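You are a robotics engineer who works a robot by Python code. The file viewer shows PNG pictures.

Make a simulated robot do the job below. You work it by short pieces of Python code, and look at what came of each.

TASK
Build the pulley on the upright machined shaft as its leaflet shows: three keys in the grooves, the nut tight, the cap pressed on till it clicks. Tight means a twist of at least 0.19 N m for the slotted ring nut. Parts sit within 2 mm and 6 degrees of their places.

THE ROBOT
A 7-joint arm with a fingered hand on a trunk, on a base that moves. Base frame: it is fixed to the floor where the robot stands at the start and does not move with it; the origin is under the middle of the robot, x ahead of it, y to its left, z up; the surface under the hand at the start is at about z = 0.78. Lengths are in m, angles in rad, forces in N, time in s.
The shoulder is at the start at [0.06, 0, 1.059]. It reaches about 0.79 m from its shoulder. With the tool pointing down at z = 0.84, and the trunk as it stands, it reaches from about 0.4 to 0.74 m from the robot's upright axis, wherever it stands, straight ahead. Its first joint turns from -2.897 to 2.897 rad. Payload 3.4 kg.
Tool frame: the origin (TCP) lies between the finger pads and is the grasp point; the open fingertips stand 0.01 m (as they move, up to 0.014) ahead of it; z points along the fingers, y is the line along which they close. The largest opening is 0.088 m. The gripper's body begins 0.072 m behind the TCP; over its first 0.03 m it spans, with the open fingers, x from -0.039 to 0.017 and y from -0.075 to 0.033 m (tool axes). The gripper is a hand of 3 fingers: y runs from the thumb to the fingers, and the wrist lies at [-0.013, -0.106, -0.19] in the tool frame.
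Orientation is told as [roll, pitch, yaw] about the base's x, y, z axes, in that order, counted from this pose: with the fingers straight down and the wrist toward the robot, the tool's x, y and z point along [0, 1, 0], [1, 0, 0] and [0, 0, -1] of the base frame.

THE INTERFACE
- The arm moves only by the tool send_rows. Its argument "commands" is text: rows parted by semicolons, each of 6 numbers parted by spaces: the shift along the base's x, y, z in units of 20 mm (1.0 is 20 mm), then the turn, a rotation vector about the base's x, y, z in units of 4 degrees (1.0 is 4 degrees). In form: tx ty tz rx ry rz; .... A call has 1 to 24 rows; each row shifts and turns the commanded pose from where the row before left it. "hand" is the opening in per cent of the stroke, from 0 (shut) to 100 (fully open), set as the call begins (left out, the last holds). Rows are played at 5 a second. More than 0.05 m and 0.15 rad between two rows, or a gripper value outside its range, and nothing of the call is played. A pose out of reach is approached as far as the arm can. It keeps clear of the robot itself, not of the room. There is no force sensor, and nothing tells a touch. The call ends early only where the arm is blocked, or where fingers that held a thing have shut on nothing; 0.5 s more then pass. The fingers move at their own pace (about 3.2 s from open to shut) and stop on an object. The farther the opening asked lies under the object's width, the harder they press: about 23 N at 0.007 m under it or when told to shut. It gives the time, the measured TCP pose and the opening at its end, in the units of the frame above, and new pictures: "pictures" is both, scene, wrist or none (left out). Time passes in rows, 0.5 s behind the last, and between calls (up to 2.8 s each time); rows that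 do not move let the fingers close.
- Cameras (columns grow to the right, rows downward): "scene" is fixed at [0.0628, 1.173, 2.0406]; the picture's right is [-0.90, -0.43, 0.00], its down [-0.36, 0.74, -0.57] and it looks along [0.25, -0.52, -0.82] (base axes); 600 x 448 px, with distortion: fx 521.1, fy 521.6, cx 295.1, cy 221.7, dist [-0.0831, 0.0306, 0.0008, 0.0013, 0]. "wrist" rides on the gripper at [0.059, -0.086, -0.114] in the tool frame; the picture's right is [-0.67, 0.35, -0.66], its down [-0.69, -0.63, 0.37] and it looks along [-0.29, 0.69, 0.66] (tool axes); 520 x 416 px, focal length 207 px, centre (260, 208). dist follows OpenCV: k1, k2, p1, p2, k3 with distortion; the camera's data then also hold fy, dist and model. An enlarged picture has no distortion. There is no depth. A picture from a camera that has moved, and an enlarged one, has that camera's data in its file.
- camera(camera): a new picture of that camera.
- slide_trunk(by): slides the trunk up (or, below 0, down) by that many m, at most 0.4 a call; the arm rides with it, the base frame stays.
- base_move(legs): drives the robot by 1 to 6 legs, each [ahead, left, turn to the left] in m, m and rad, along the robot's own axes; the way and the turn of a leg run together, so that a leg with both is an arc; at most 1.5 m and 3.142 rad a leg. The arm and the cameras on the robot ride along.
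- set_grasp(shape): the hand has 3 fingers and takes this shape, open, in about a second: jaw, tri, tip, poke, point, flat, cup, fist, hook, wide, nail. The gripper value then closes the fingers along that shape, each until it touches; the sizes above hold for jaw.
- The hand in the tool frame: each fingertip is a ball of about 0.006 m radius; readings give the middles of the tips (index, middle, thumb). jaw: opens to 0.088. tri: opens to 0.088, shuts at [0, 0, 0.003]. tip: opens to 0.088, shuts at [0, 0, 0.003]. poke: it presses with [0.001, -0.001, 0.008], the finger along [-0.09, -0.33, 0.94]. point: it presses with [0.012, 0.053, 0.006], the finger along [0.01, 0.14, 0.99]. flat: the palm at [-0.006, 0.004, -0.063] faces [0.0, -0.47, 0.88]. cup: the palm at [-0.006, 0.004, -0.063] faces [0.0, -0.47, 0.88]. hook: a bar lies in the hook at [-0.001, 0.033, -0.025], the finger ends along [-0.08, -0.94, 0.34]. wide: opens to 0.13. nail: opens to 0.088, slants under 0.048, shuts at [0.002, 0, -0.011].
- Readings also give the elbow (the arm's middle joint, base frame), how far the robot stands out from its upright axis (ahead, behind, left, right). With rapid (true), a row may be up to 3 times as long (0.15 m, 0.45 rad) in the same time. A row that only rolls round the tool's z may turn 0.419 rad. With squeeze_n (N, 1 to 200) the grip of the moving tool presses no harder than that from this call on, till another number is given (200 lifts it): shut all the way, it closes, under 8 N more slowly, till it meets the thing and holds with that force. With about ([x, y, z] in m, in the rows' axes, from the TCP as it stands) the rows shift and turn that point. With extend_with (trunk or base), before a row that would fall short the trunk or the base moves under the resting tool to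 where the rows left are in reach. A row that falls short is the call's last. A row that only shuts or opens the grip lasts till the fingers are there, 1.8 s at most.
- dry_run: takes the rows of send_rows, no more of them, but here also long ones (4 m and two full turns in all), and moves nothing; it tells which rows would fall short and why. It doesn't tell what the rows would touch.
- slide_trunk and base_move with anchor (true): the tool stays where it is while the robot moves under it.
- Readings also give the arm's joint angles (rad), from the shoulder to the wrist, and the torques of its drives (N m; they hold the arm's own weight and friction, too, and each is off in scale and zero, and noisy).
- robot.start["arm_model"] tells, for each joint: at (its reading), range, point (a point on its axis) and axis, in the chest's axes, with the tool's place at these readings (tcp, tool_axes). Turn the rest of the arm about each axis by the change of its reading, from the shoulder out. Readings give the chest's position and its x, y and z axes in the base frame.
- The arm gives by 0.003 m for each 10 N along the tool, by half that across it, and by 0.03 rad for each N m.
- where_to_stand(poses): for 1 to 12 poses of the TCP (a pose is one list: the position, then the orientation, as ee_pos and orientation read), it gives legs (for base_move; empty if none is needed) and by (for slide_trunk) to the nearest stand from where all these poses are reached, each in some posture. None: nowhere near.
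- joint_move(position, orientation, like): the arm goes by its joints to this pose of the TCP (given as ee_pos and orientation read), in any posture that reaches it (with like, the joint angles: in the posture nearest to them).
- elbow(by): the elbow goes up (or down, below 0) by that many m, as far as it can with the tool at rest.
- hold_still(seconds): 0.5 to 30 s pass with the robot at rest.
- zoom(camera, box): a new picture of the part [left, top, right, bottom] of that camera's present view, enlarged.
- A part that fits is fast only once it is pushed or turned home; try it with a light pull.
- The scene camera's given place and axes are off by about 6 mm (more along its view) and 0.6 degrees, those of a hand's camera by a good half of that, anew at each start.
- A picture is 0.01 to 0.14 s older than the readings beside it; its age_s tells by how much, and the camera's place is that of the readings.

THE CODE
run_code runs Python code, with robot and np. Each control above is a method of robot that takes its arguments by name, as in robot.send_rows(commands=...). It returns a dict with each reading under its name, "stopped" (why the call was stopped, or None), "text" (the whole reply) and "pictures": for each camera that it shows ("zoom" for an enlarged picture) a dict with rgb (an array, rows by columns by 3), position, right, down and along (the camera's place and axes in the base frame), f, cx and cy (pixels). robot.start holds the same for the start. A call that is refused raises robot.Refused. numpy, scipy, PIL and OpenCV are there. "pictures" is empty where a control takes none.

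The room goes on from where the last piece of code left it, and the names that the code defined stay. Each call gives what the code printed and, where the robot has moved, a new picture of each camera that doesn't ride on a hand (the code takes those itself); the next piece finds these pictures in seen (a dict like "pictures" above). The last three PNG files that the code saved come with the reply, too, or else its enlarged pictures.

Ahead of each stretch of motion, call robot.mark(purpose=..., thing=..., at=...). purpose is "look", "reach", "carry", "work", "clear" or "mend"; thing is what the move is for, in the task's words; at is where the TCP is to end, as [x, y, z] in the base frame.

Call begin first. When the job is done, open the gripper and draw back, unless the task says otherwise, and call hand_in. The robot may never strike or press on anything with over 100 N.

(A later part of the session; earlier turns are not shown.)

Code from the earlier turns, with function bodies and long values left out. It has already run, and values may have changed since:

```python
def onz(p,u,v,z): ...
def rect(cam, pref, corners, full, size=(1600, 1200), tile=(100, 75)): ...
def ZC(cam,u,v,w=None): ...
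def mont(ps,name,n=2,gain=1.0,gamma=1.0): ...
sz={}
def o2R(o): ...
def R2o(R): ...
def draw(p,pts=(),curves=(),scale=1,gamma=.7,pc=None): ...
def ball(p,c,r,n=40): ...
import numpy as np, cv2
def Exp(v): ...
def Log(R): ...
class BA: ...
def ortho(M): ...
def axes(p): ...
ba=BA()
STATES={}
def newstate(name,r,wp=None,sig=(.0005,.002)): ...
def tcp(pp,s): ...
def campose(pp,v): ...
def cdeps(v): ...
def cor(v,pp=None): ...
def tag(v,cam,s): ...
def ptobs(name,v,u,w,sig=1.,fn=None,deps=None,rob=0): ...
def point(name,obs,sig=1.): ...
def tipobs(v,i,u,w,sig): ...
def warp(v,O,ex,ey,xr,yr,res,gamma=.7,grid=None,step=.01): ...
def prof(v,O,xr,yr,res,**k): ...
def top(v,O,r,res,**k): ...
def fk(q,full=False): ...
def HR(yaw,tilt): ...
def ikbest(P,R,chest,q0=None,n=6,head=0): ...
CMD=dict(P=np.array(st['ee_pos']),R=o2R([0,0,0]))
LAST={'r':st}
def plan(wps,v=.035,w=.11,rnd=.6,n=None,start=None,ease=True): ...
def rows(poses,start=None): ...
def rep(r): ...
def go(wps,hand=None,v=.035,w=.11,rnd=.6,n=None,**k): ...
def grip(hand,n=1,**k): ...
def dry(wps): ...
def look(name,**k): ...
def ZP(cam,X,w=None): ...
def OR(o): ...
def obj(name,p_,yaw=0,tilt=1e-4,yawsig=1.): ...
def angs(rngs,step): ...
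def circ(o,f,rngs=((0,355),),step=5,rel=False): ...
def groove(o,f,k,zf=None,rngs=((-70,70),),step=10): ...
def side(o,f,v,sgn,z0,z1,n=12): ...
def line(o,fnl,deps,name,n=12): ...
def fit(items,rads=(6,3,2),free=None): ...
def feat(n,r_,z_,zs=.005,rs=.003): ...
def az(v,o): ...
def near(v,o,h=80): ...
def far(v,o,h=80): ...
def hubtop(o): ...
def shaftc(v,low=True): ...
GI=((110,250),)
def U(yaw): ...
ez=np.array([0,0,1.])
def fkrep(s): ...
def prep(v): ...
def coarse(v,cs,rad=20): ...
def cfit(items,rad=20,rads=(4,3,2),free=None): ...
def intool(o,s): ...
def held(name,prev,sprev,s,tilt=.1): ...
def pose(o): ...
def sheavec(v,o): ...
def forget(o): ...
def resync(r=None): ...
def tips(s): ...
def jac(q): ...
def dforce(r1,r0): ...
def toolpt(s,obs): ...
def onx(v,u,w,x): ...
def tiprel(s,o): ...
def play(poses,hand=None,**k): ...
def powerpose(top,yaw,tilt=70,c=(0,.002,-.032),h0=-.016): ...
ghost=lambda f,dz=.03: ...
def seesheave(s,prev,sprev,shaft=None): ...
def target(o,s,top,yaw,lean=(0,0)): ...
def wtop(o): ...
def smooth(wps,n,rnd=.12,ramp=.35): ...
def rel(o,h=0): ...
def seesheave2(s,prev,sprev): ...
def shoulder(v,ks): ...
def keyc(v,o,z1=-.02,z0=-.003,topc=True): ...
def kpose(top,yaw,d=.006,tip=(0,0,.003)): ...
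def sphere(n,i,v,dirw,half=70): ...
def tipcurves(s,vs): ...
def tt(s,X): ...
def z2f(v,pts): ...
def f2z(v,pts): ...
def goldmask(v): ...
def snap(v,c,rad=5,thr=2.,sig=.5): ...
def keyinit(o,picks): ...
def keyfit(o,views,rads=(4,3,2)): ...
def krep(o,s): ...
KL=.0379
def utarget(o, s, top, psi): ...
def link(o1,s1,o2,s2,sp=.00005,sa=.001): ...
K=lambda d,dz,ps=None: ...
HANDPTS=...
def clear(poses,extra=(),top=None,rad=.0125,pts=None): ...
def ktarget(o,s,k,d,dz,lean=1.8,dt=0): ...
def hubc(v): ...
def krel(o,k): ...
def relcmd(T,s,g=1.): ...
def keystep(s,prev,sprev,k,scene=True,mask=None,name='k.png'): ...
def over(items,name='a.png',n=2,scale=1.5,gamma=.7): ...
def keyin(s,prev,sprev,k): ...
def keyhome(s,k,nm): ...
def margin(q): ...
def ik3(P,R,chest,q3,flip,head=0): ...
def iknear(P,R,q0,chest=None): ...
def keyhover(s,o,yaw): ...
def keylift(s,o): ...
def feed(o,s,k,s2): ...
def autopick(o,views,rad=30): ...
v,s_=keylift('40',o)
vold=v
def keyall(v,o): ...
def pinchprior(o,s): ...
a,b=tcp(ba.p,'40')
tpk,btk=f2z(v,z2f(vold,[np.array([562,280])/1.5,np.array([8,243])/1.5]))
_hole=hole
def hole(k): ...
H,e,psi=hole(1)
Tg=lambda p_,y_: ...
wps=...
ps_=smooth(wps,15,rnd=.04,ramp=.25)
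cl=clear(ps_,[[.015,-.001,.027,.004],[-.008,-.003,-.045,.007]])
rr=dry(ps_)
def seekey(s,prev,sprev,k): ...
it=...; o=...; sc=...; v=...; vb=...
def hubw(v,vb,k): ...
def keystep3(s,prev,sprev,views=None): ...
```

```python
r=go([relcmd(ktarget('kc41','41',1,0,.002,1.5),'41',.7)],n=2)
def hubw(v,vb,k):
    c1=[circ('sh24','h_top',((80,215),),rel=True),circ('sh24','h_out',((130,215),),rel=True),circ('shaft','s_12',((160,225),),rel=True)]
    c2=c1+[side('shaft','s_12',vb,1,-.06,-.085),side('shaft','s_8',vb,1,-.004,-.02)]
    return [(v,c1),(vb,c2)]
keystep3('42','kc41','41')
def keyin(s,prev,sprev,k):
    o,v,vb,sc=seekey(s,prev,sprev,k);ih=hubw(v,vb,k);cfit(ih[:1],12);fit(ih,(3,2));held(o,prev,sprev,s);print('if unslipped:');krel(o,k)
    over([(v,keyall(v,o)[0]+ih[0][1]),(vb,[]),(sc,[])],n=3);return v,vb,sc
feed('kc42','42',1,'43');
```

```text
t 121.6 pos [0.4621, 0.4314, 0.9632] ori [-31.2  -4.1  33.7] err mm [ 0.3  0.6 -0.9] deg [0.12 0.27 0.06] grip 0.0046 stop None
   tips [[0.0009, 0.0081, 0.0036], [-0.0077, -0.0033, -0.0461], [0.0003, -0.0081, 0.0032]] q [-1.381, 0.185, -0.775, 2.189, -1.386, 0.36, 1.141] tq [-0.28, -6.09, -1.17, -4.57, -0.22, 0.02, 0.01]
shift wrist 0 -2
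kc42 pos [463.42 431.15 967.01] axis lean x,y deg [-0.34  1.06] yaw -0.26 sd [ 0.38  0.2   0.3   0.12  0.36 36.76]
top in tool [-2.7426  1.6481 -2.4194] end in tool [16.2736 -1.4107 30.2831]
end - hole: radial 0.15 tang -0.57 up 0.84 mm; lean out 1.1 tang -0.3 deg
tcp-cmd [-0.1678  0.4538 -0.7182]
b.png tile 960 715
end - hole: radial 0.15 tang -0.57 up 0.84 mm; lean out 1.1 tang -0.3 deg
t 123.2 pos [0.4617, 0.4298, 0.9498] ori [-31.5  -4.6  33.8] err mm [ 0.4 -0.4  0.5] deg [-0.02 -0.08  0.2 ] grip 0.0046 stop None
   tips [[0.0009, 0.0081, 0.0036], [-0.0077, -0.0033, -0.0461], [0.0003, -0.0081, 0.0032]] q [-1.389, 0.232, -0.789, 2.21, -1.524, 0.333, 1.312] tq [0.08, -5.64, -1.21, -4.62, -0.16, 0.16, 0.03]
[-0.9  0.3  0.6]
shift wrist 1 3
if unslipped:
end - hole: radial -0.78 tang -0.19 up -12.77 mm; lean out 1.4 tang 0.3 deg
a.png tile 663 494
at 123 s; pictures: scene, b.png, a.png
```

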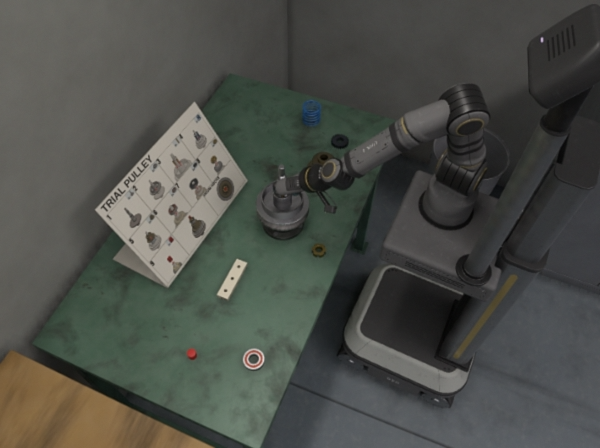

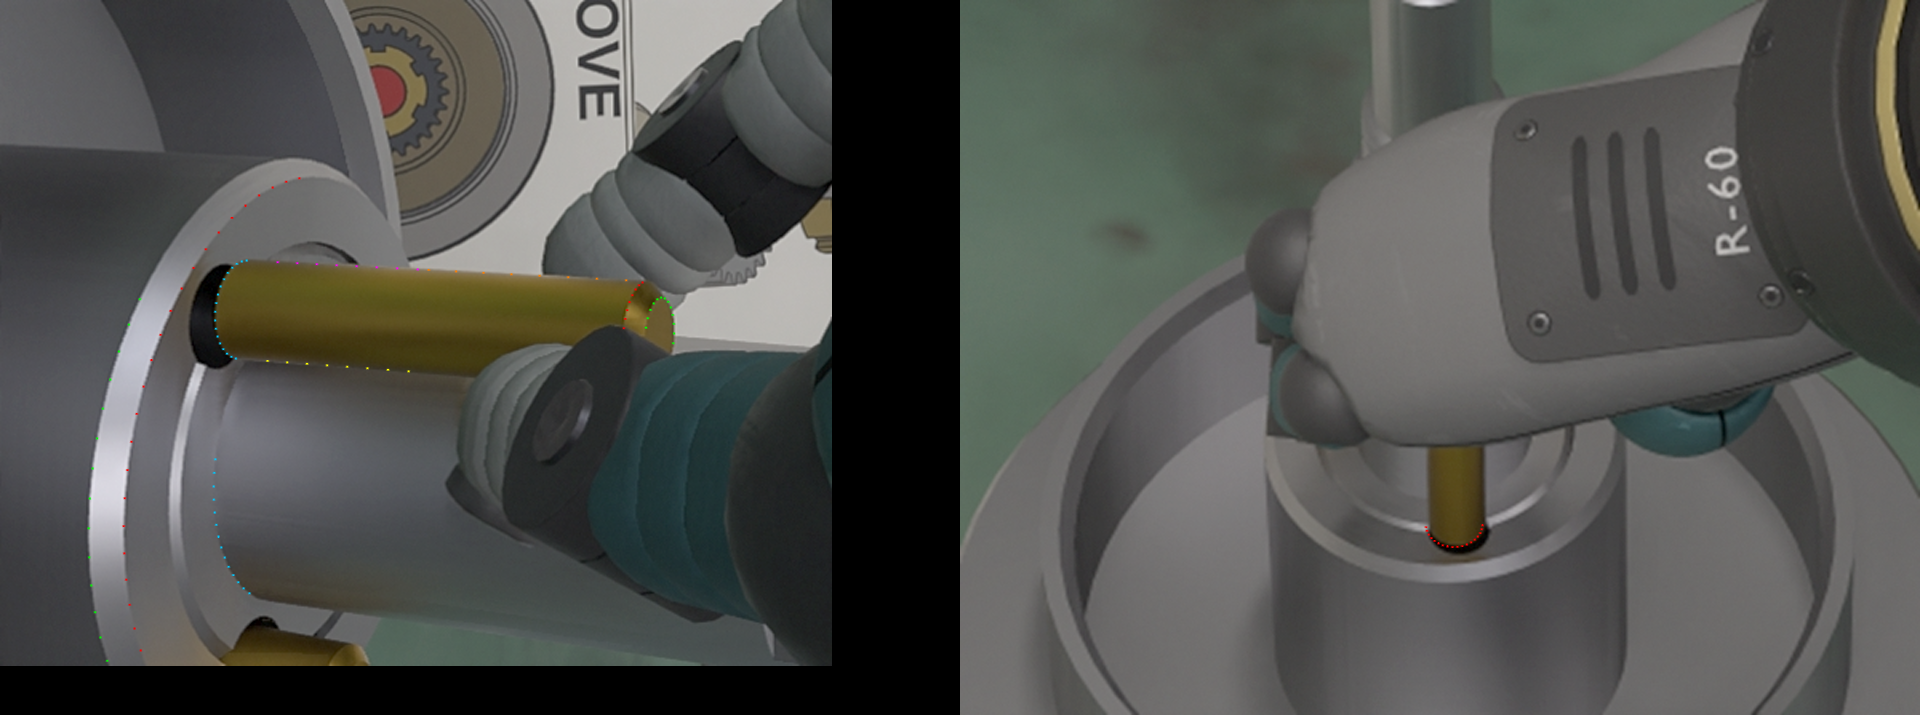

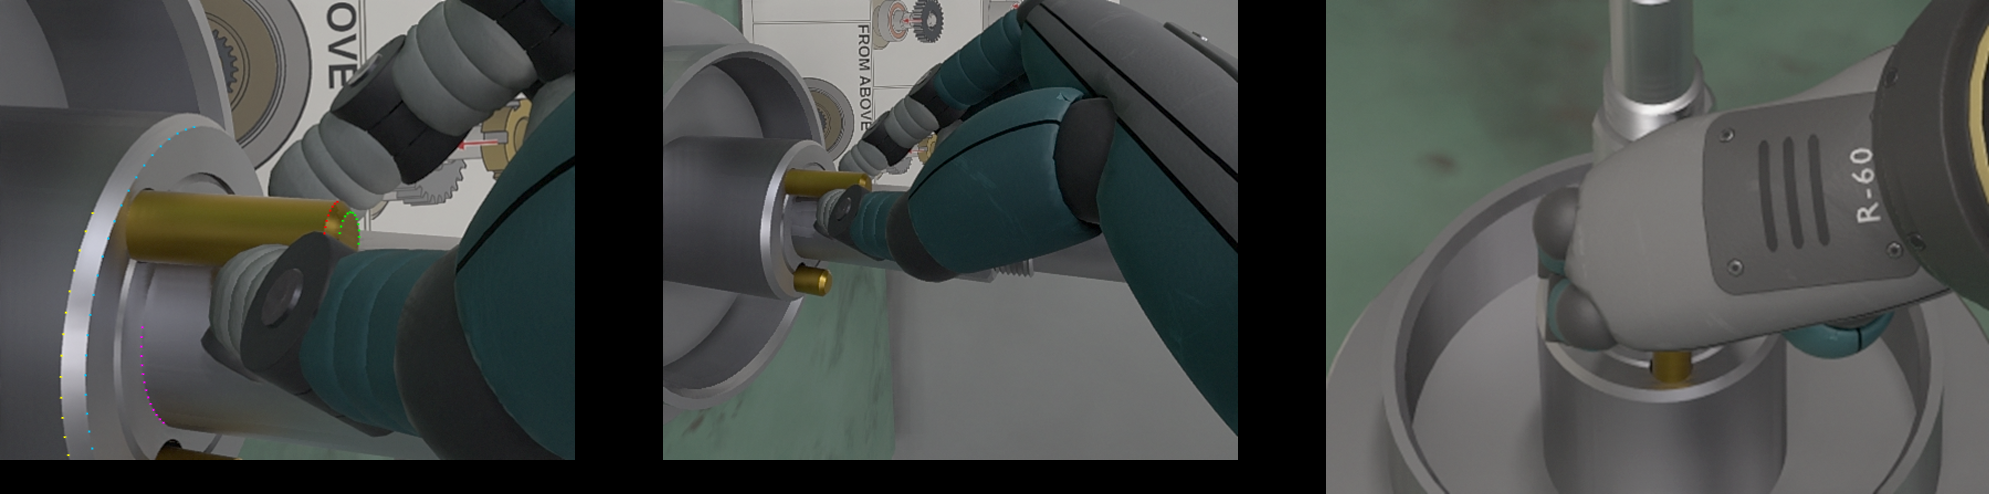

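```python
r=go([(CMD['P']-.009*ez+.0004*e,None)],n=2)
robot.mark(purpose='clear',thing='third key',at=(CMD['P']+.13*ez+.012*e).tolist())
r=grip(24)
r=go([(CMD['P']+.02*ez+.009*e,None)],n=2)
look('44');obj('kcH',H+(KL-.028)*ez,0,.01,1e-3);v=ZP('wrist',H,100);sc=ZP('scene',ba.p['shaft'][:3]-.085*ez,50)
cfit([(v,hubw(v,v,1)[0][1])],12)
ssp=ZP('scene',[.58,-.005,.815],45)
over([(v,keyall(v,'kcH')[0]),(sc,[circ('kcH','k_top')])],scale=1.2)
spr=onz(cor(sz['spring']),236,655-447,.782);print(spr)
mont([prof(ssp,spr*[1,1,0]+[0,0,.78],(-.05,.05),(-.04,.11),.0002),draw(ssp,scale=1.4)],'b.png')
```

```text
t 123.9 pos [0.4617, 0.43, 0.9406] ori [-31.5  -4.6  33.8] err mm [ 0.6 -0.6  0.3] deg [-0.02 -0.08  0.2 ] grip 0.0046 stop None
   tips [[0.0009, 0.0081, 0.0036], [-0.0077, -0.0033, -0.0461], [0.0003, -0.0081, 0.0032]] q [-1.389, 0.265, -0.787, 2.215, -1.592, 0.319, 1.401] tq [-0.48, -5.64, -0.67, -4.23, -0.11, -0.04, 0.06]
t 125.5 pos [0.4614, 0.4304, 0.9406] ori [-31.5  -4.6  33.8] err mm [ 0.3 -0.2  0.3] deg [-0.02 -0.08  0.2 ] grip 0.0194 stop None
   tips [[0.0001, 0.0173, 0.0039], [-0.0074, -0.0025, -0.0407], [0.0006, -0.0172, 0.0027]] q [-1.389, 0.265, -0.787, 2.215, -1.59, 0.319, 1.401] tq [0.02, -6.0, -1.27, -4.58, -0.11, 0.22, 0.0]
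t 126.8 pos [0.4572, 0.4375, 0.961] ori [-31.5  -4.6  33.8] err mm [ 1.1 -0.6  0.7] deg [-0.02 -0.08  0.2 ] grip 0.0197 stop None
   tips [[0.0001, 0.0173, 0.0039], [-0.0071, -0.0029, -0.0403], [0.0006, -0.0172, 0.0027]] q [-1.396, 0.192, -0.763, 2.199, -1.429, 0.379, 1.21] tq [0.0, -5.44, -0.9, -4.68, -0.17, 0.13, 0.01]
shift wrist 5 0
a.png tile 720 536
[ 0.5793 -0.004   0.782 ]
b.png tile 840 750
at 127 s; pictures: scene, a.png, b.png
```

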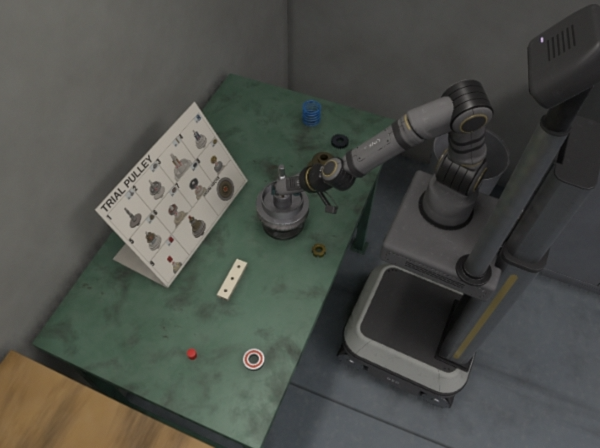

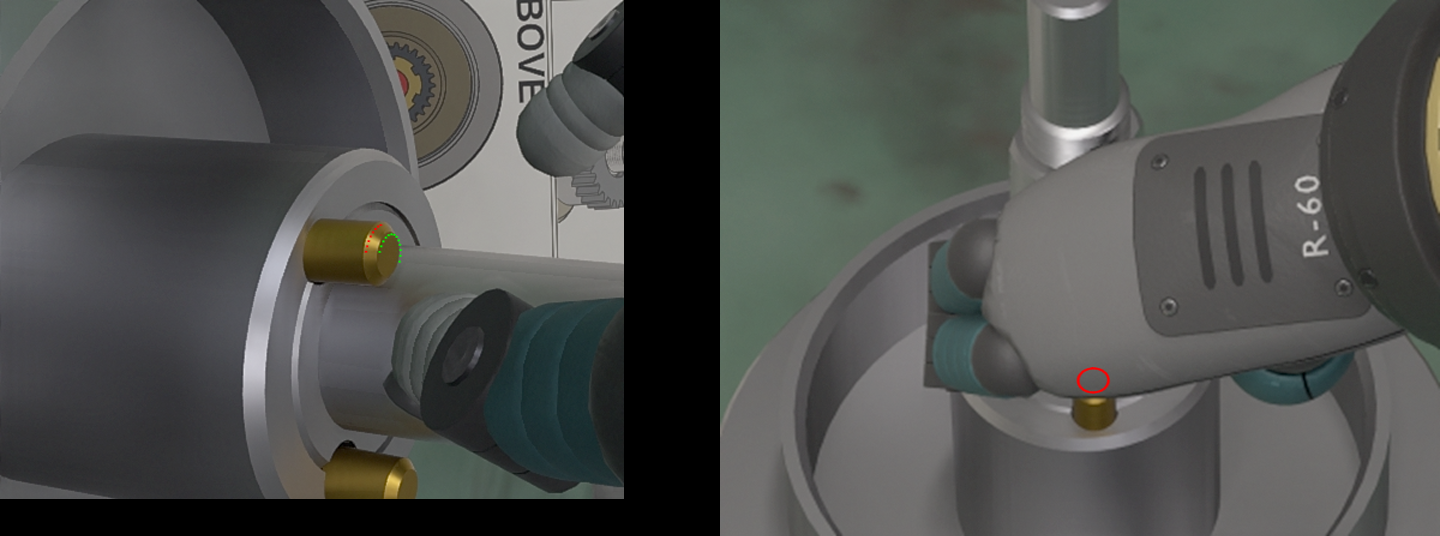

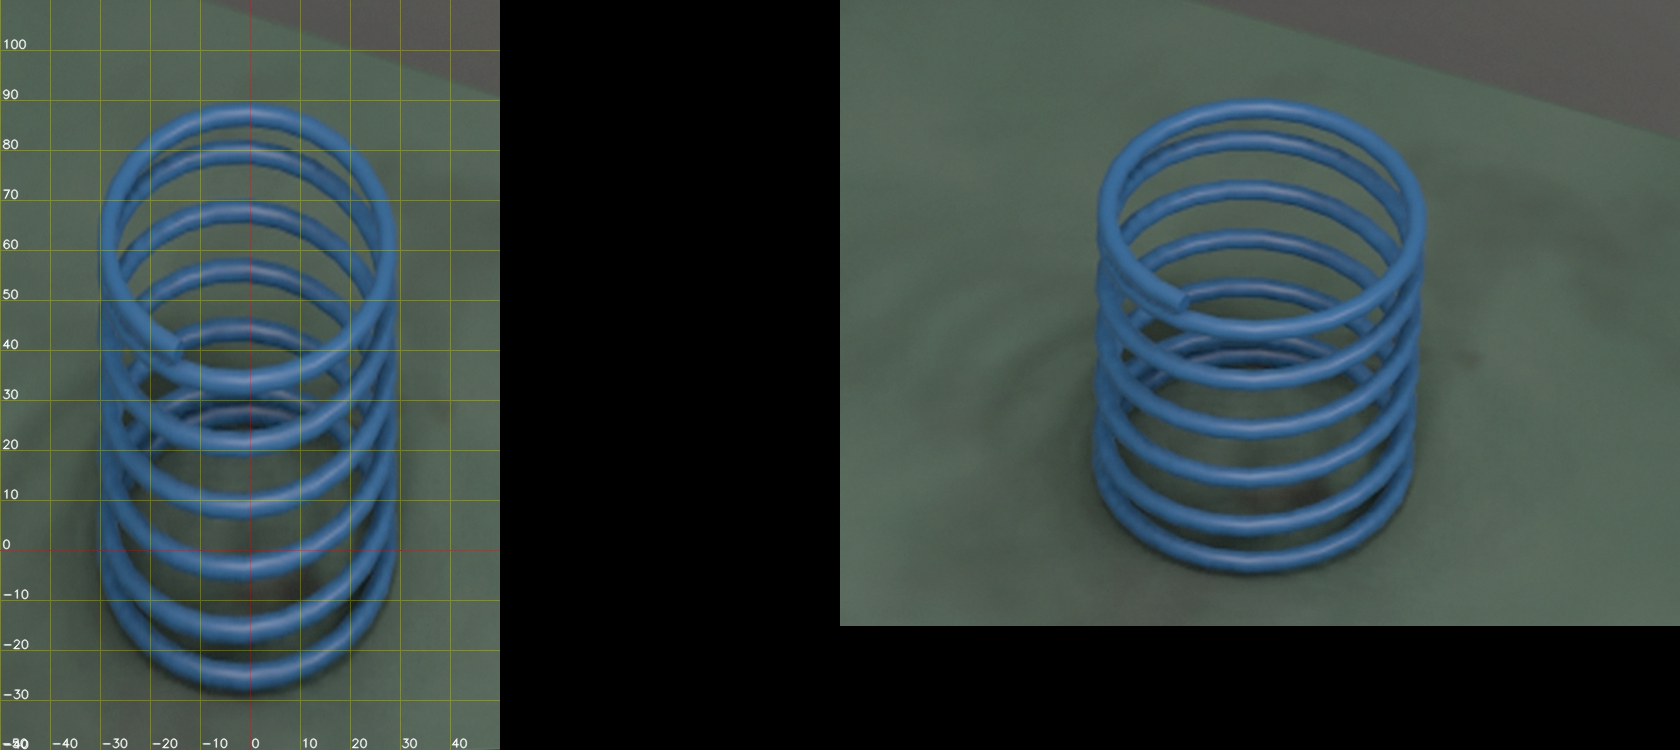

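```python
r=go([(CMD['P']+.105*ez+.004*e,HR(30,-15))])
r=robot.set_grasp(shape='jaw');rep(r)
def jpose(top,yaw,tilt,d,lat=.0006): return np.array(top)-d*ez-lat*U(yaw)+.0005*HR(yaw,0)[:,1],HR(yaw,tilt)
SPT=np.array([.5797,-.0038,.8455]);Pg,Rg=jpose(SPT,-15,33,.011)
robot.mark(purpose='reach',thing='spring',at=Pg.tolist())
OPEN=[[.005,.05,.003,.007],[-.009,.05,.003,.008],[0,-.05,.002,.007]]
ps_=smooth([([.49,.29,1.075],HR(15,10)),(Pg+.1*ez,Rg),(Pg+.03*ez,Rg)],18,rnd=.06,ramp=.22);cl=clear(ps_,OPEN);print(cl);rr=dry(ps_)
if 'every row' in rr['text'] and min(c[0] for c in cl)>15:
    r=play(ps_,hand=90,squeeze_n=200);look('45');v=ZP('wrist',SPT-.02*ez,150);s_=ZP('scene',SPT-.02*ez,50);sk=ZP('scene',ba.p['shaft'][:3]-.085*ez,50)
    obj('sp',SPT,0);feat('p_out',29.6,-2);feat('p_mid',27.9,-1.8)
    over([(x,[circ('sp','p_mid')]+[side('sp','p_out',x,s,-.003,-.06) for s in(1,-1)]) for x in(v,s_)]+[(sk,[circ(k,'k_top',step=20) for k in('kaH','kbH','kcH')])],n=3)
```

```text
t 128.4 pos [0.4539, 0.4405, 1.0663] ori [-14.7  -0.1  30.2] err mm [-0.  -0.9  1. ] deg [0.27 0.09 0.2 ] grip 0.0197 stop None
   tips [[0.0001, 0.0173, 0.0039], [-0.0071, -0.0029, -0.0403], [0.0006, -0.0172, 0.0027]] q [-1.237, -0.035, -0.684, 1.922, -0.415, 0.628, 0.194] tq [0.16, -5.2, -0.09, -5.48, -0.14, -0.5, -0.04]
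t 129.3 pos [0.4539, 0.4405, 1.066] ori [-14.8  -0.1  30.2] err mm [-0.  -0.9  0.7] deg [0.17 0.03 0.19] grip 0.0856 stop None
   tips [[0.004, 0.0485, 0.0026], [-0.0096, 0.0451, 0.0034], [-0.0001, -0.0494, 0.0019]] q [-1.237, -0.035, -0.684, 1.923, -0.417, 0.627, 0.195] tq [-0.04, -4.94, 0.09, -5.66, -0.12, -0.42, 0.0]
[(31, 0), (28, 0), (34, 0), (58, 0), (87, 19), (120, 19), (151, 1), (176, 1), (190, 1), (207, 21), (229, 21), (253, 21), (280, 21), (304, 21), (320, 21), (327, 21), (327, 18), (325, 18)]
every row is in reach
fingertips at the last pose, as now bent (base frame): [[0.629, -0.012, 0.864], [0.623, -0.021, 0.856], [0.534, 0.009, 0.863]]
t 134.0 pos [0.5805, -0.0042, 0.8643] ori [ 32.9  -0.1 -14.8] err mm [ 0.5  0.3 -0.2] deg [-0.07 -0.04  0.16] grip 0.0804 stop None
   tips [[0.0046, 0.0432, 0.0035], [-0.0084, 0.0468, 0.0025], [0.0004, -0.0459, 0.003]] q [0.288, 1.159, -0.749, 1.178, 1.714, 1.162, -1.049] tq [-0.28, -14.19, -3.25, -3.67, 0.48, 0.09, -0.01]
a.png tile 663 494
at 134 s; pictures: scene, a.png
```

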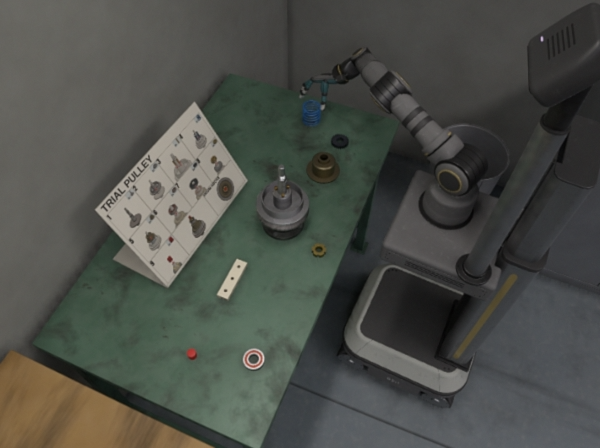

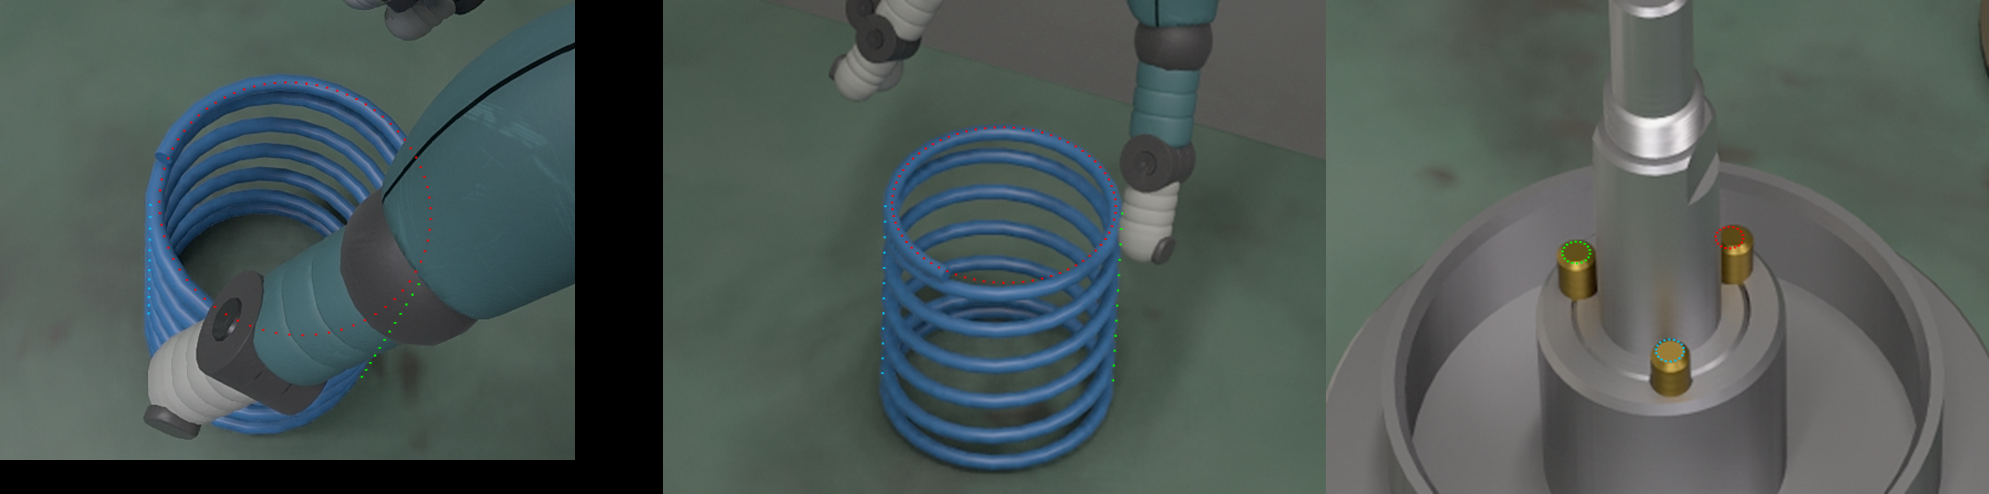

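```python
ba.add('hel',[.0279,.00175,.01205,-.0102],[.001,.0003,.0003,1e-6])
def coil(o,v,turn,sidez,sg,half=45):
    # turn counts down from the top; sidez 0 near, 180 far
    a0=az(v,o)+sidez;th0=(np.degrees(ba.p[o][5])-a0)%360+360*turn;th=np.radians(th0+np.arange(-half,half+1,7.5));th=th[(th>np.radians(380))&(th<np.radians(1900))]
    if len(th)<4: return None
    def fn(pp,dt=0):
        R_,w_,p_,z0=pp['hel'];O=pp[o];t=th+dt;M=OR(O)
        X=O[:3]+np.stack([R_*np.cos(t),-R_*np.sin(t),z0-p_*(t-np.radians(510))/(2*np.pi)],1)@M.T
        T=np.stack([-R_*np.sin(t),-R_*np.cos(t),0*t-p_/(2*np.pi)],1)@M.T;n=np.cross(T,X-campose(pp,v)[0]);n/=np.linalg.norm(n,axis=1)[:,None]
        return X+sg*w_*n
    return dict(fn=fn,deps=[o,'hel'],name=f'{o}.coil{turn}_{sidez}_{sg}')
def springc(v,o,ntf=3,farside=True):
    if v['cam']=='scene': c=[coil(o,v,t,0,s) for t in range(2,6) for s in(1,-1)]+([coil(o,v,t,180,s,35) for t in range(1,3) for s in(1,-1)] if farside else [])
    else: c=[coil(o,v,t,185,s,35) for t in range(1,1+ntf) for s in(1,-1)]
    return [x for x in c if x]
obj('sp',SPT+[-.0005,.0012,.0005],83.7)
it=[(s_,springc(s_,'sp'))];cfit(it,10,(3,2))
it=[(v,springc(v,'sp'))]+it;cfit(it[:1],8,(3,2));fit(it,(2,));pose('sp');ba.show('hel','st_45');over(it,scale=1.4)
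d=jpose(ba.p['sp'][:3],-15,33,.0115)[0]-tcp(ba.p,'45')[0];print(d*1000)
```

```text
shift scene -1 2
shift wrist 8 3
sp pos [579.51  -2.9  845.43] axis lean x,y deg [-0. -0.] yaw 95.15 sd [ 0.45  0.69  1.69  0.01  0.01 45.1 ]
hel [ 27.84   1.79  12.13 -10.2 ] +- [0.58 0.03 0.06 0.  ]
st_45 [-0.1   0.07 -0.12 -0.1   0.26 -0.  ] +- [0.42 0.63 0.55 1.95 1.89 2.  ]
a.png tile 840 626
[ -0.5696   0.5202 -30.2471]
at 134 s; pictures: a.png
```

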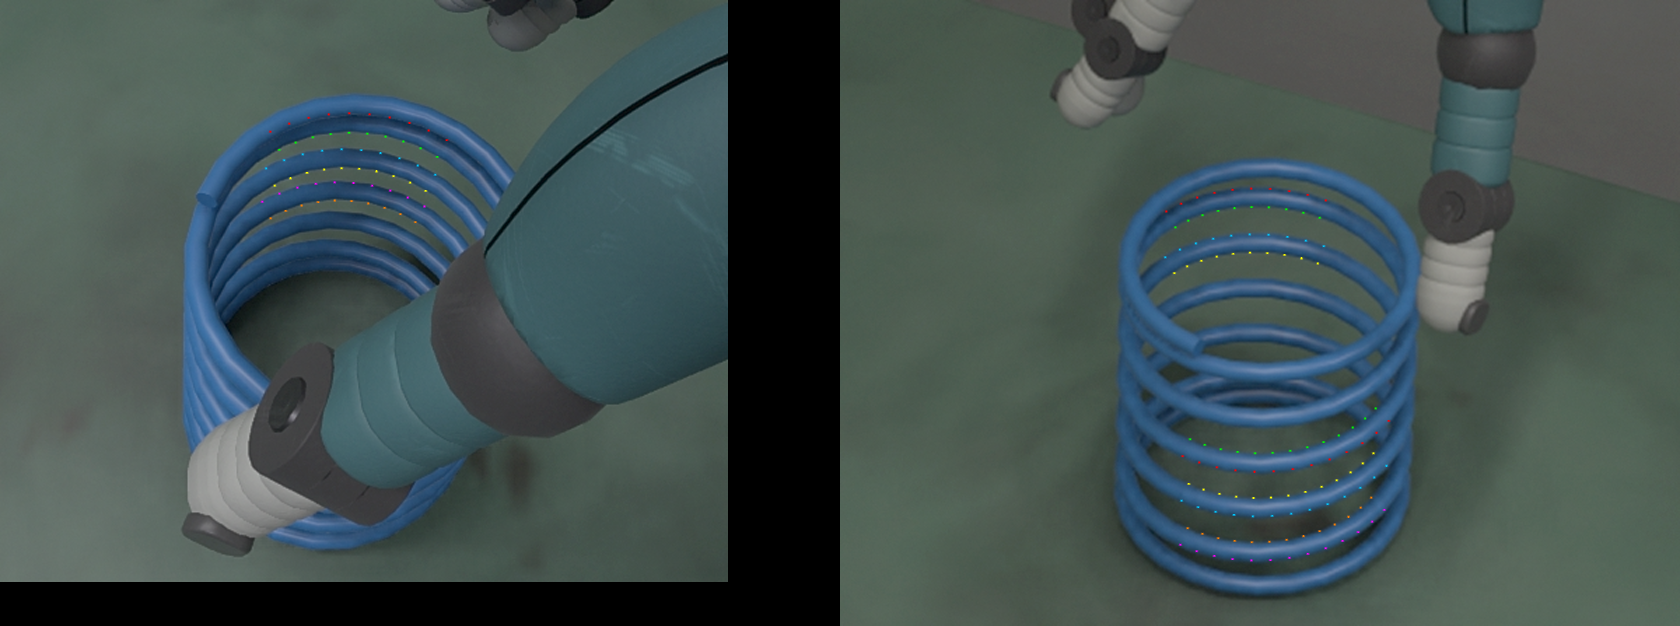

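```python
ba.pr['hel'][0][0]=.02785;ba.pr['hel'][1][0]=.0001;ba.pr['sp'][1][5]=.02;ba.solve()
r=go([(CMD['P']+d,None)],n=3)
r=grip(0,n=2,squeeze_n=14)
S=ba.p['shaft'][:3].copy();HT=S[2]+ba.p['s_12'][1]
robot.mark(purpose='carry',thing='spring',at=jpose([S[0],S[1],HT+.0135],45,33,.0115)[0].tolist())
r=go([(CMD['P']+.03*ez,None)],n=3)
def seespring(s,prev,sprev,shaft=False):
    look(s);o='sp'+s;held(o,prev,sprev,s);ba.pr[o][1][5]=.03
    v=ZP('wrist',ba.p[o][:3]-.015*ez,160);s_=ZP('scene',ba.p[o][:3]-.035*ez,60)
    return o,v,s_
o,v,s_=seespring('46','sp','45');it=[(v,springc(v,o)),(s_,springc(s_,o))];cfit(it,12,(3,2));pose(o);print(intool(o,'46')[0]);over(it,scale=1.2)
```

```text
t 135.0 pos [0.5787, -0.0028, 0.834] ori [ 33.    0.1 -14.9] err mm [-0.8  1.2 -0.3] deg [0.03 0.11 0.1 ] grip 0.0804 stop None
   tips [[0.0046, 0.0432, 0.0035], [-0.0084, 0.0468, 0.0025], [0.0004, -0.0459, 0.003]] q [0.311, 1.216, -0.71, 1.157, 1.742, 1.133, -1.093] tq [0.0, -13.79, -2.98, -3.85, 0.51, 0.09, -0.05]
t 136.6 pos [0.5786, -0.0026, 0.8342] ori [ 32.9   0.  -15. ] err mm [-0.9  1.4 -0.1] deg [-0.05  0.01  0.05] grip 0.0628 stop None
   tips [[0.0051, 0.0367, 0.0051], [-0.0087, 0.0347, 0.0027], [0.0005, -0.0324, 0.0023]] q [0.311, 1.215, -0.71, 1.159, 1.742, 1.133, -1.094] tq [0.08, -13.75, -3.06, -4.11, 0.55, 0.08, 0.0]
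t 137.7 pos [0.5806, -0.0034, 0.8658] ori [ 32.9   0.  -15. ] err mm [1.1 0.6 1.5] deg [-0.05  0.01  0.05] grip 0.0611 stop None
   tips [[0.0051, 0.0367, 0.0051], [-0.0094, 0.0345, 0.0032], [0.0005, -0.0324, 0.0023]] q [0.281, 1.157, -0.756, 1.183, 1.717, 1.166, -1.047] tq [0.09, -14.58, -3.37, -4.28, 0.6, 0.26, 0.03]
shift wrist 6 -4
shift scene -2 -5
sp46 pos [582.16  -2.93 846.68] axis lean x,y deg [1.07 1.99] yaw 83.67 sd [0.51 0.67 0.77 0.3  0.31 1.71]
[-0.0094  0.0013  0.0171]
a.png tile 720 536
at 138 s; pictures: scene, a.png
```

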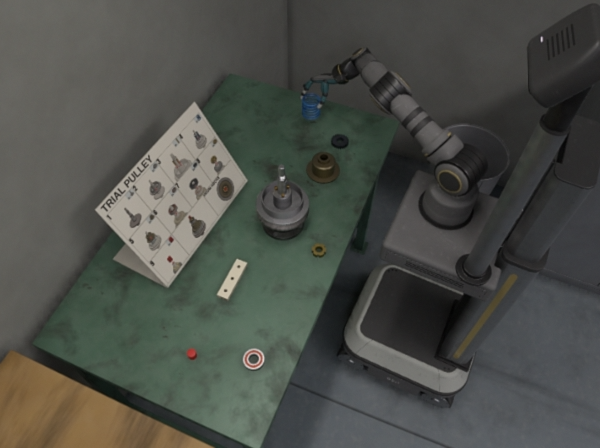

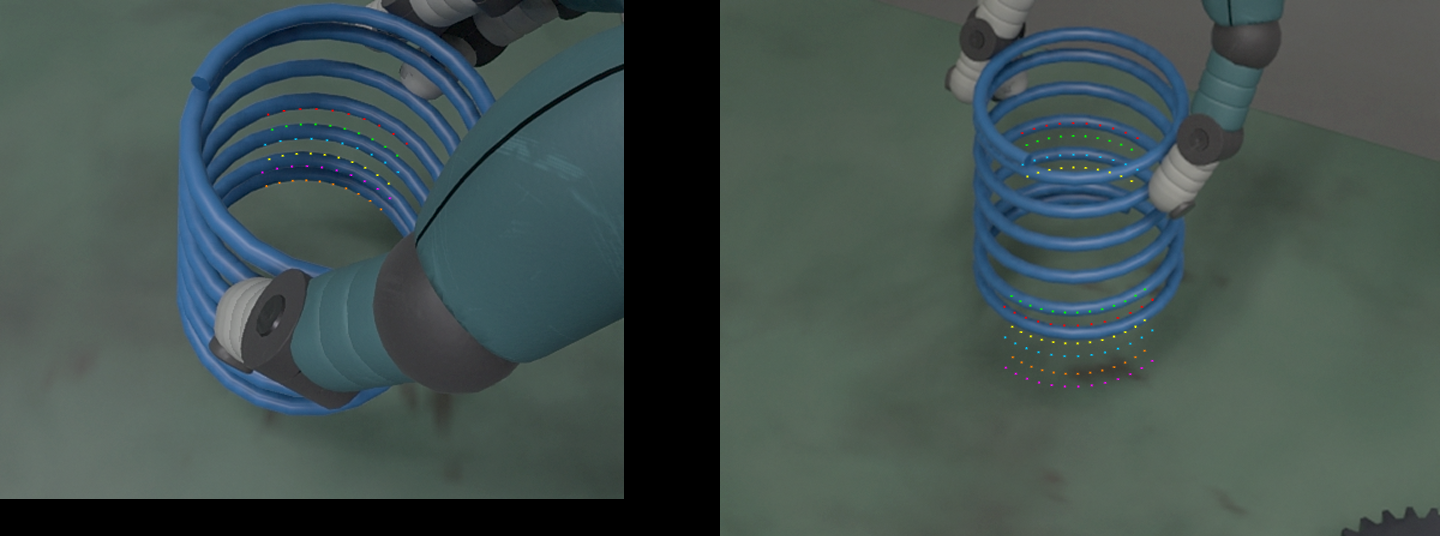

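```python
forget(o);ba.solve();obj(o,ba.p['sp'][:3]+[.001,0,.031],np.degrees(ba.p['sp'][5]),.1,.03)
v=ZP('wrist',ba.p[o][:3]-.015*ez,170);s_=ZP('scene',ba.p[o][:3]-.035*ez,55)
it=[(v,springc(v,o,4)),(s_,springc(s_,o))];cfit(it,12,(3,2));pose(o);print(intool(o,'46')[0]);over(it,scale=1.2)
Tg=lambda p_,y_:utarget('sp46','46',p_,y_)
wps=[Tg([.56,.06,1.04],-5),Tg([.50,.30,1.135],30),Tg(S+[0,0,.115],45),Tg(S+[0,0,.02],45)]
t_,R_=intool(o,'46');RING=[np.r_[t_+R_@[.028*np.cos(a),.028*np.sin(a),z],.002] for a in np.arange(0,6.28,.15) for z in(-.064,-.03)]
ps_=smooth(wps,20,rnd=.03,ramp=.25);print(clear(ps_,RING,pts=HANDPTS[4:13]));rr=dry(ps_+[Tg([S[0],S[1],HT+.0135],45)])
```

```text
shift wrist 0 -5
shift scene -4 1
sp46 pos [582.11  -2.44 875.41] axis lean x,y deg [0.5 0.4] yaw 83.49 sd [0.47 0.62 0.69 0.21 0.26 1.71]
[ 0.0066  0.0017 -0.0077]
a.png tile 720 536
[(326, 14), (319, 14), (308, 14), (295, 13), (282, 13), (270, 11), (247, 11), (219, 9), (193, 91), (174, 91), (151, 89), (116, 87), (84, 87), (56, 85), (46, 83), (40, 83), (20, 83), (18, 51), (14, 51), (13, 51)]
every row is in reach
fingertips at the last pose, as now bent (base frame): [[0.495, 0.444, 0.93], [0.503, 0.433, 0.924], [0.449, 0.392, 0.929]]
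at 138 s; pictures: scene, a.png
```

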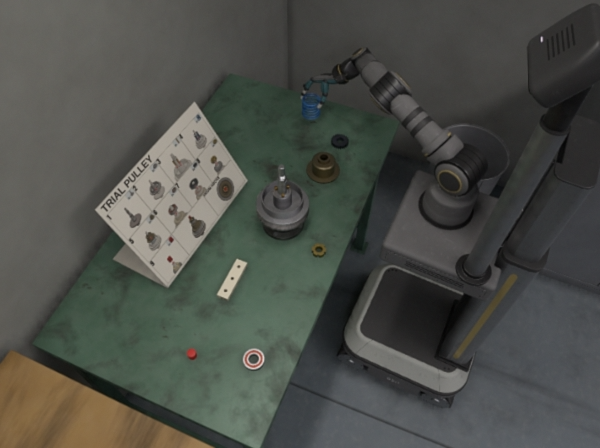

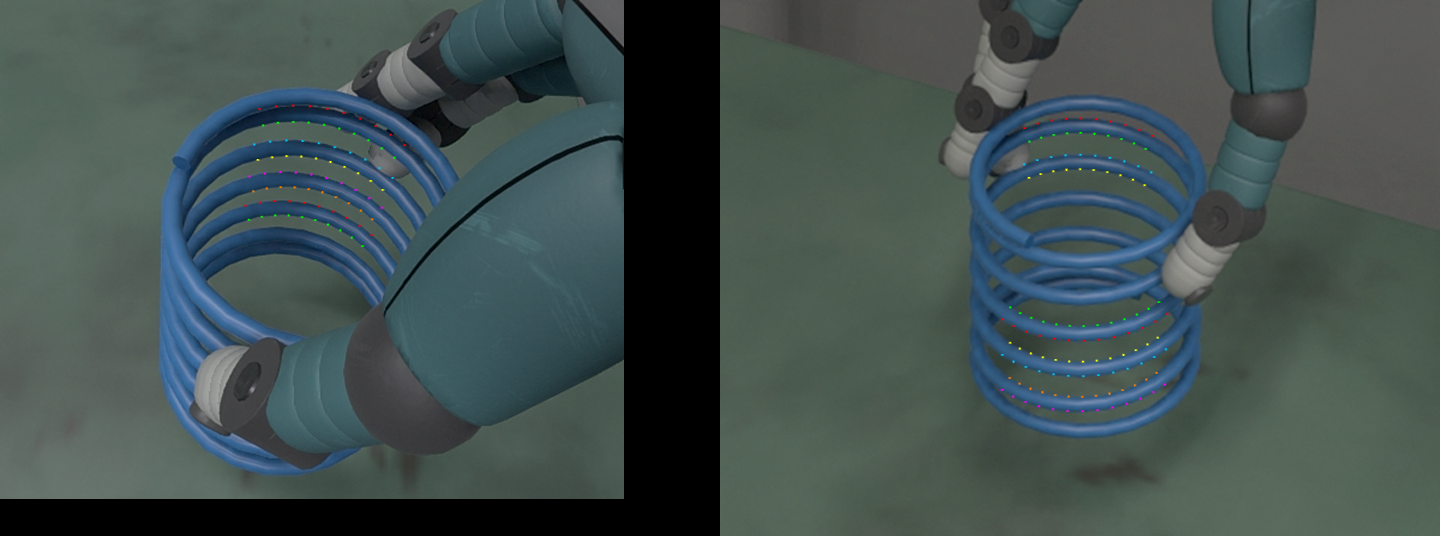

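```python
wps[-1]=Tg(S+[0,0,-.029],45)
ps_=smooth(wps,23,rnd=.028,ramp=.28);print(clear(ps_,RING,pts=HANDPTS[4:13]))
r=play(ps_)
o,v,s_=seespring('47','sp46','46');vb=ZP('wrist',S-.02*ez,170)
ih=[(vb,shaftc(vb,False))];cfit(ih,14);held(o,'sp46','46','47');ba.pr[o][1][5]=.03;link(o,'47','sp46','46',.0007,.02)
it=[(s_,springc(s_,o,farside=False)),(v,springc(v,o,4))];cfit(it,10,(3,2));rel(o,.0655);print('tcp-cmd',(tcp(ba.p,'47')[0]-CMD['P'])*1000);over(it+ih,n=3)
```

```text
[(326, 14), (322, 14), (313, 14), (302, 14), (289, 13), (278, 11), (265, 11), (240, 11), (214, 9), (190, 91), (172, 91), (147, 89), (114, 87), (83, 87), (57, 85), (46, 85), (41, 83), (21, 83), (18, 51), (13, 51), (13, 0), (12, 0), (7, 51)]
t 143.4 pos [0.4738, 0.4124, 0.9908] ori [33.6 -0.1 45.2] err mm [ 0.9 -0.5 -0.2] deg [-0.17  0.17  0.21] grip 0.0598 stop None
   tips [[0.004, 0.0368, 0.0043], [-0.0075, 0.0354, 0.0032], [0.0, -0.0315, 0.0028]] q [-0.599, 0.543, -0.728, 1.703, 1.285, 1.312, -1.204] tq [-0.04, -10.57, -2.27, -4.71, 0.55, 0.31, -0.04]
shift wrist -1 0
shift scene -3 0
shift wrist -3 -5
sp47 top-shaft [  2.11  -0.46 -29.33] bottom [ -0.04   2.22 -94.74] lean [ 1.88 -2.34] dyaw 139.89
tcp-cmd [ 1.1899 -0.3703 -0.5138]
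a.png tile 663 494
at 143 s; pictures: scene, a.png
```

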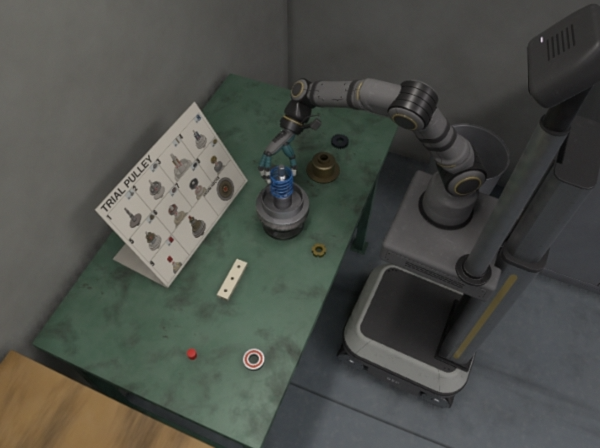

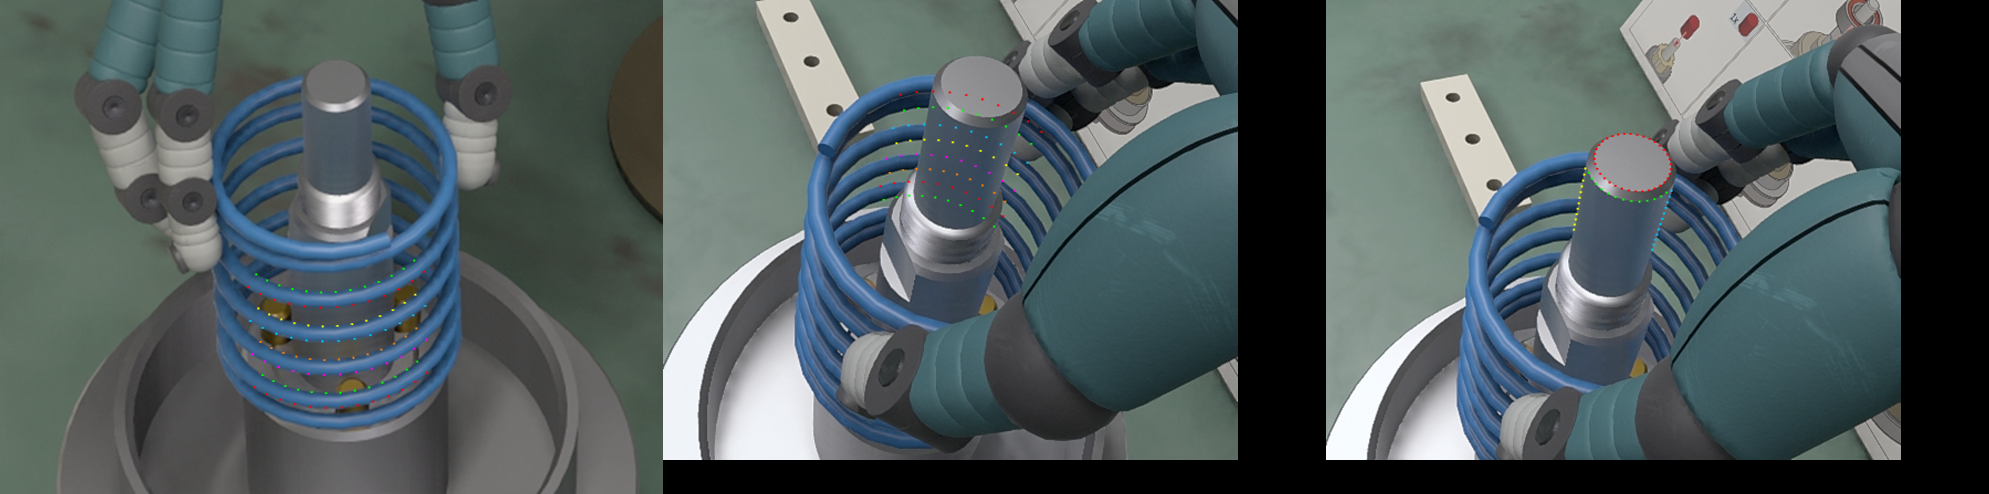

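```python
ba.drop('sp47.coil');ba.solve();ba.p['p_out'][0]=.0295;ba.pr['p_out']=(ba.p['p_out'].copy(),np.array([.0001,.001]))
def springw(v,o):
    c=[coil(o,v,t,228,s,13) for t in range(2,5) for s in(1,-1)]+[coil(o,v,t,135,s,13) for t in range(2,4) for s in(1,-1)]+[side(o,'p_out',v,-1,-.006,-.058,16)]
    return [x for x in c if x]
def springs(v,o): return springc(v,o,farside=False)+[side(o,'p_out',v,s,-.004,-.06,24) for s in(1,-1)]+[x for x in[coil(o,v,2,sd,s,12) for sd in(145,215) for s in(1,-1)] if x]
it=[(s_,springs(s_,o)),(v,springw(v,o))];cfit(it,8,(3,2,2));rel(o,.0655);print(intool(o,'47')[0],intool('sp46','46')[0]);over(it,scale=1.6)
```

```text
shift scene -1 0
shift wrist -5 -6
sp47 top-shaft [  2.08  -0.47 -29.25] bottom [ -0.1    2.22 -94.66] lean [ 1.9  -2.36] dyaw 139.91
[ 0.0063  0.002  -0.0085] [ 0.0065  0.0016 -0.008 ]
a.png tile 960 715
at 143 s; pictures: a.png
```

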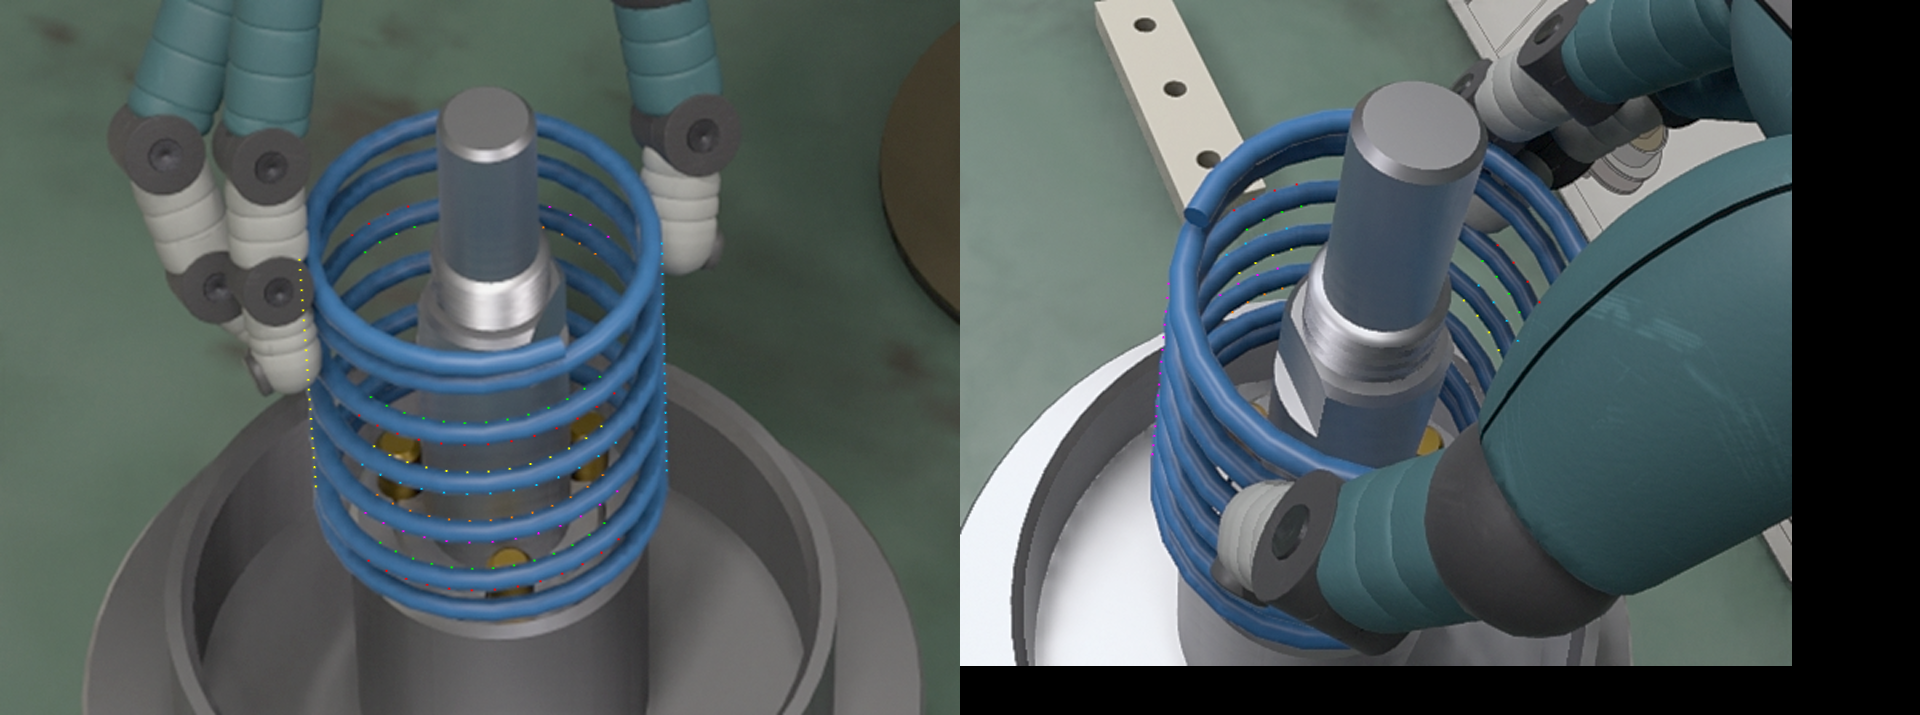

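```python
r0=LAST['r'];Tg=lambda dz:relcmd(utarget('sp47','47',[S[0],S[1],HT+.0655+dz],45),'47',.7)
T1=Tg(.003);T2=Tg(-.012)
r=play(plan([T1],n=2)+plan([T2],n=3,start=dict(P=T1[0],R=T1[1])));print(dforce(r,r0))
o,v,s_=seespring('48','sp47','47');vb=ZP('wrist',S-.02*ez,190)
ih=[(vb,shaftc(vb,False))];cfit(ih,14);held(o,'sp47','47','48');ba.pr[o][1][5]=.03;link(o,'48','sp47','47',.0007,.02)
it=[(s_,springs(s_,o)),(v,springw(v,o))];cfit(it,8,(3,2));rel(o,.0655);print('tcp-cmd',(tcp(ba.p,'48')[0]-CMD['P'])*1000);over(it,scale=1.3)
```

```text
t 144.9 pos [0.4726, 0.4131, 0.9711] ori [30.7  0.  45.1] err mm [ 1.   0.2 -0.7] deg [0.07 0.05 0.18] grip 0.0608 stop None
   tips [[0.0049, 0.0386, 0.0046], [-0.0085, 0.0349, 0.0045], [0.0, -0.0315, 0.0028]] q [-0.614, 0.546, -0.719, 1.747, 1.29, 1.243, -1.265] tq [0.26, -9.68, -2.0, -4.71, 0.62, 0.18, -0.03]
[-0.7 -0.4  0.9]
shift wrist -2 0
shift scene 0 -1
shift wrist 0 2
sp48 top-shaft [  0.24  -0.14 -48.62] bottom [   0.36   -0.49 -114.12] lean [-0.1  0.3] dyaw 140.03
tcp-cmd [ 1.2635 -0.1933 -0.4969]
a.png tile 780 581
at 145 s; pictures: scene, a.png
```

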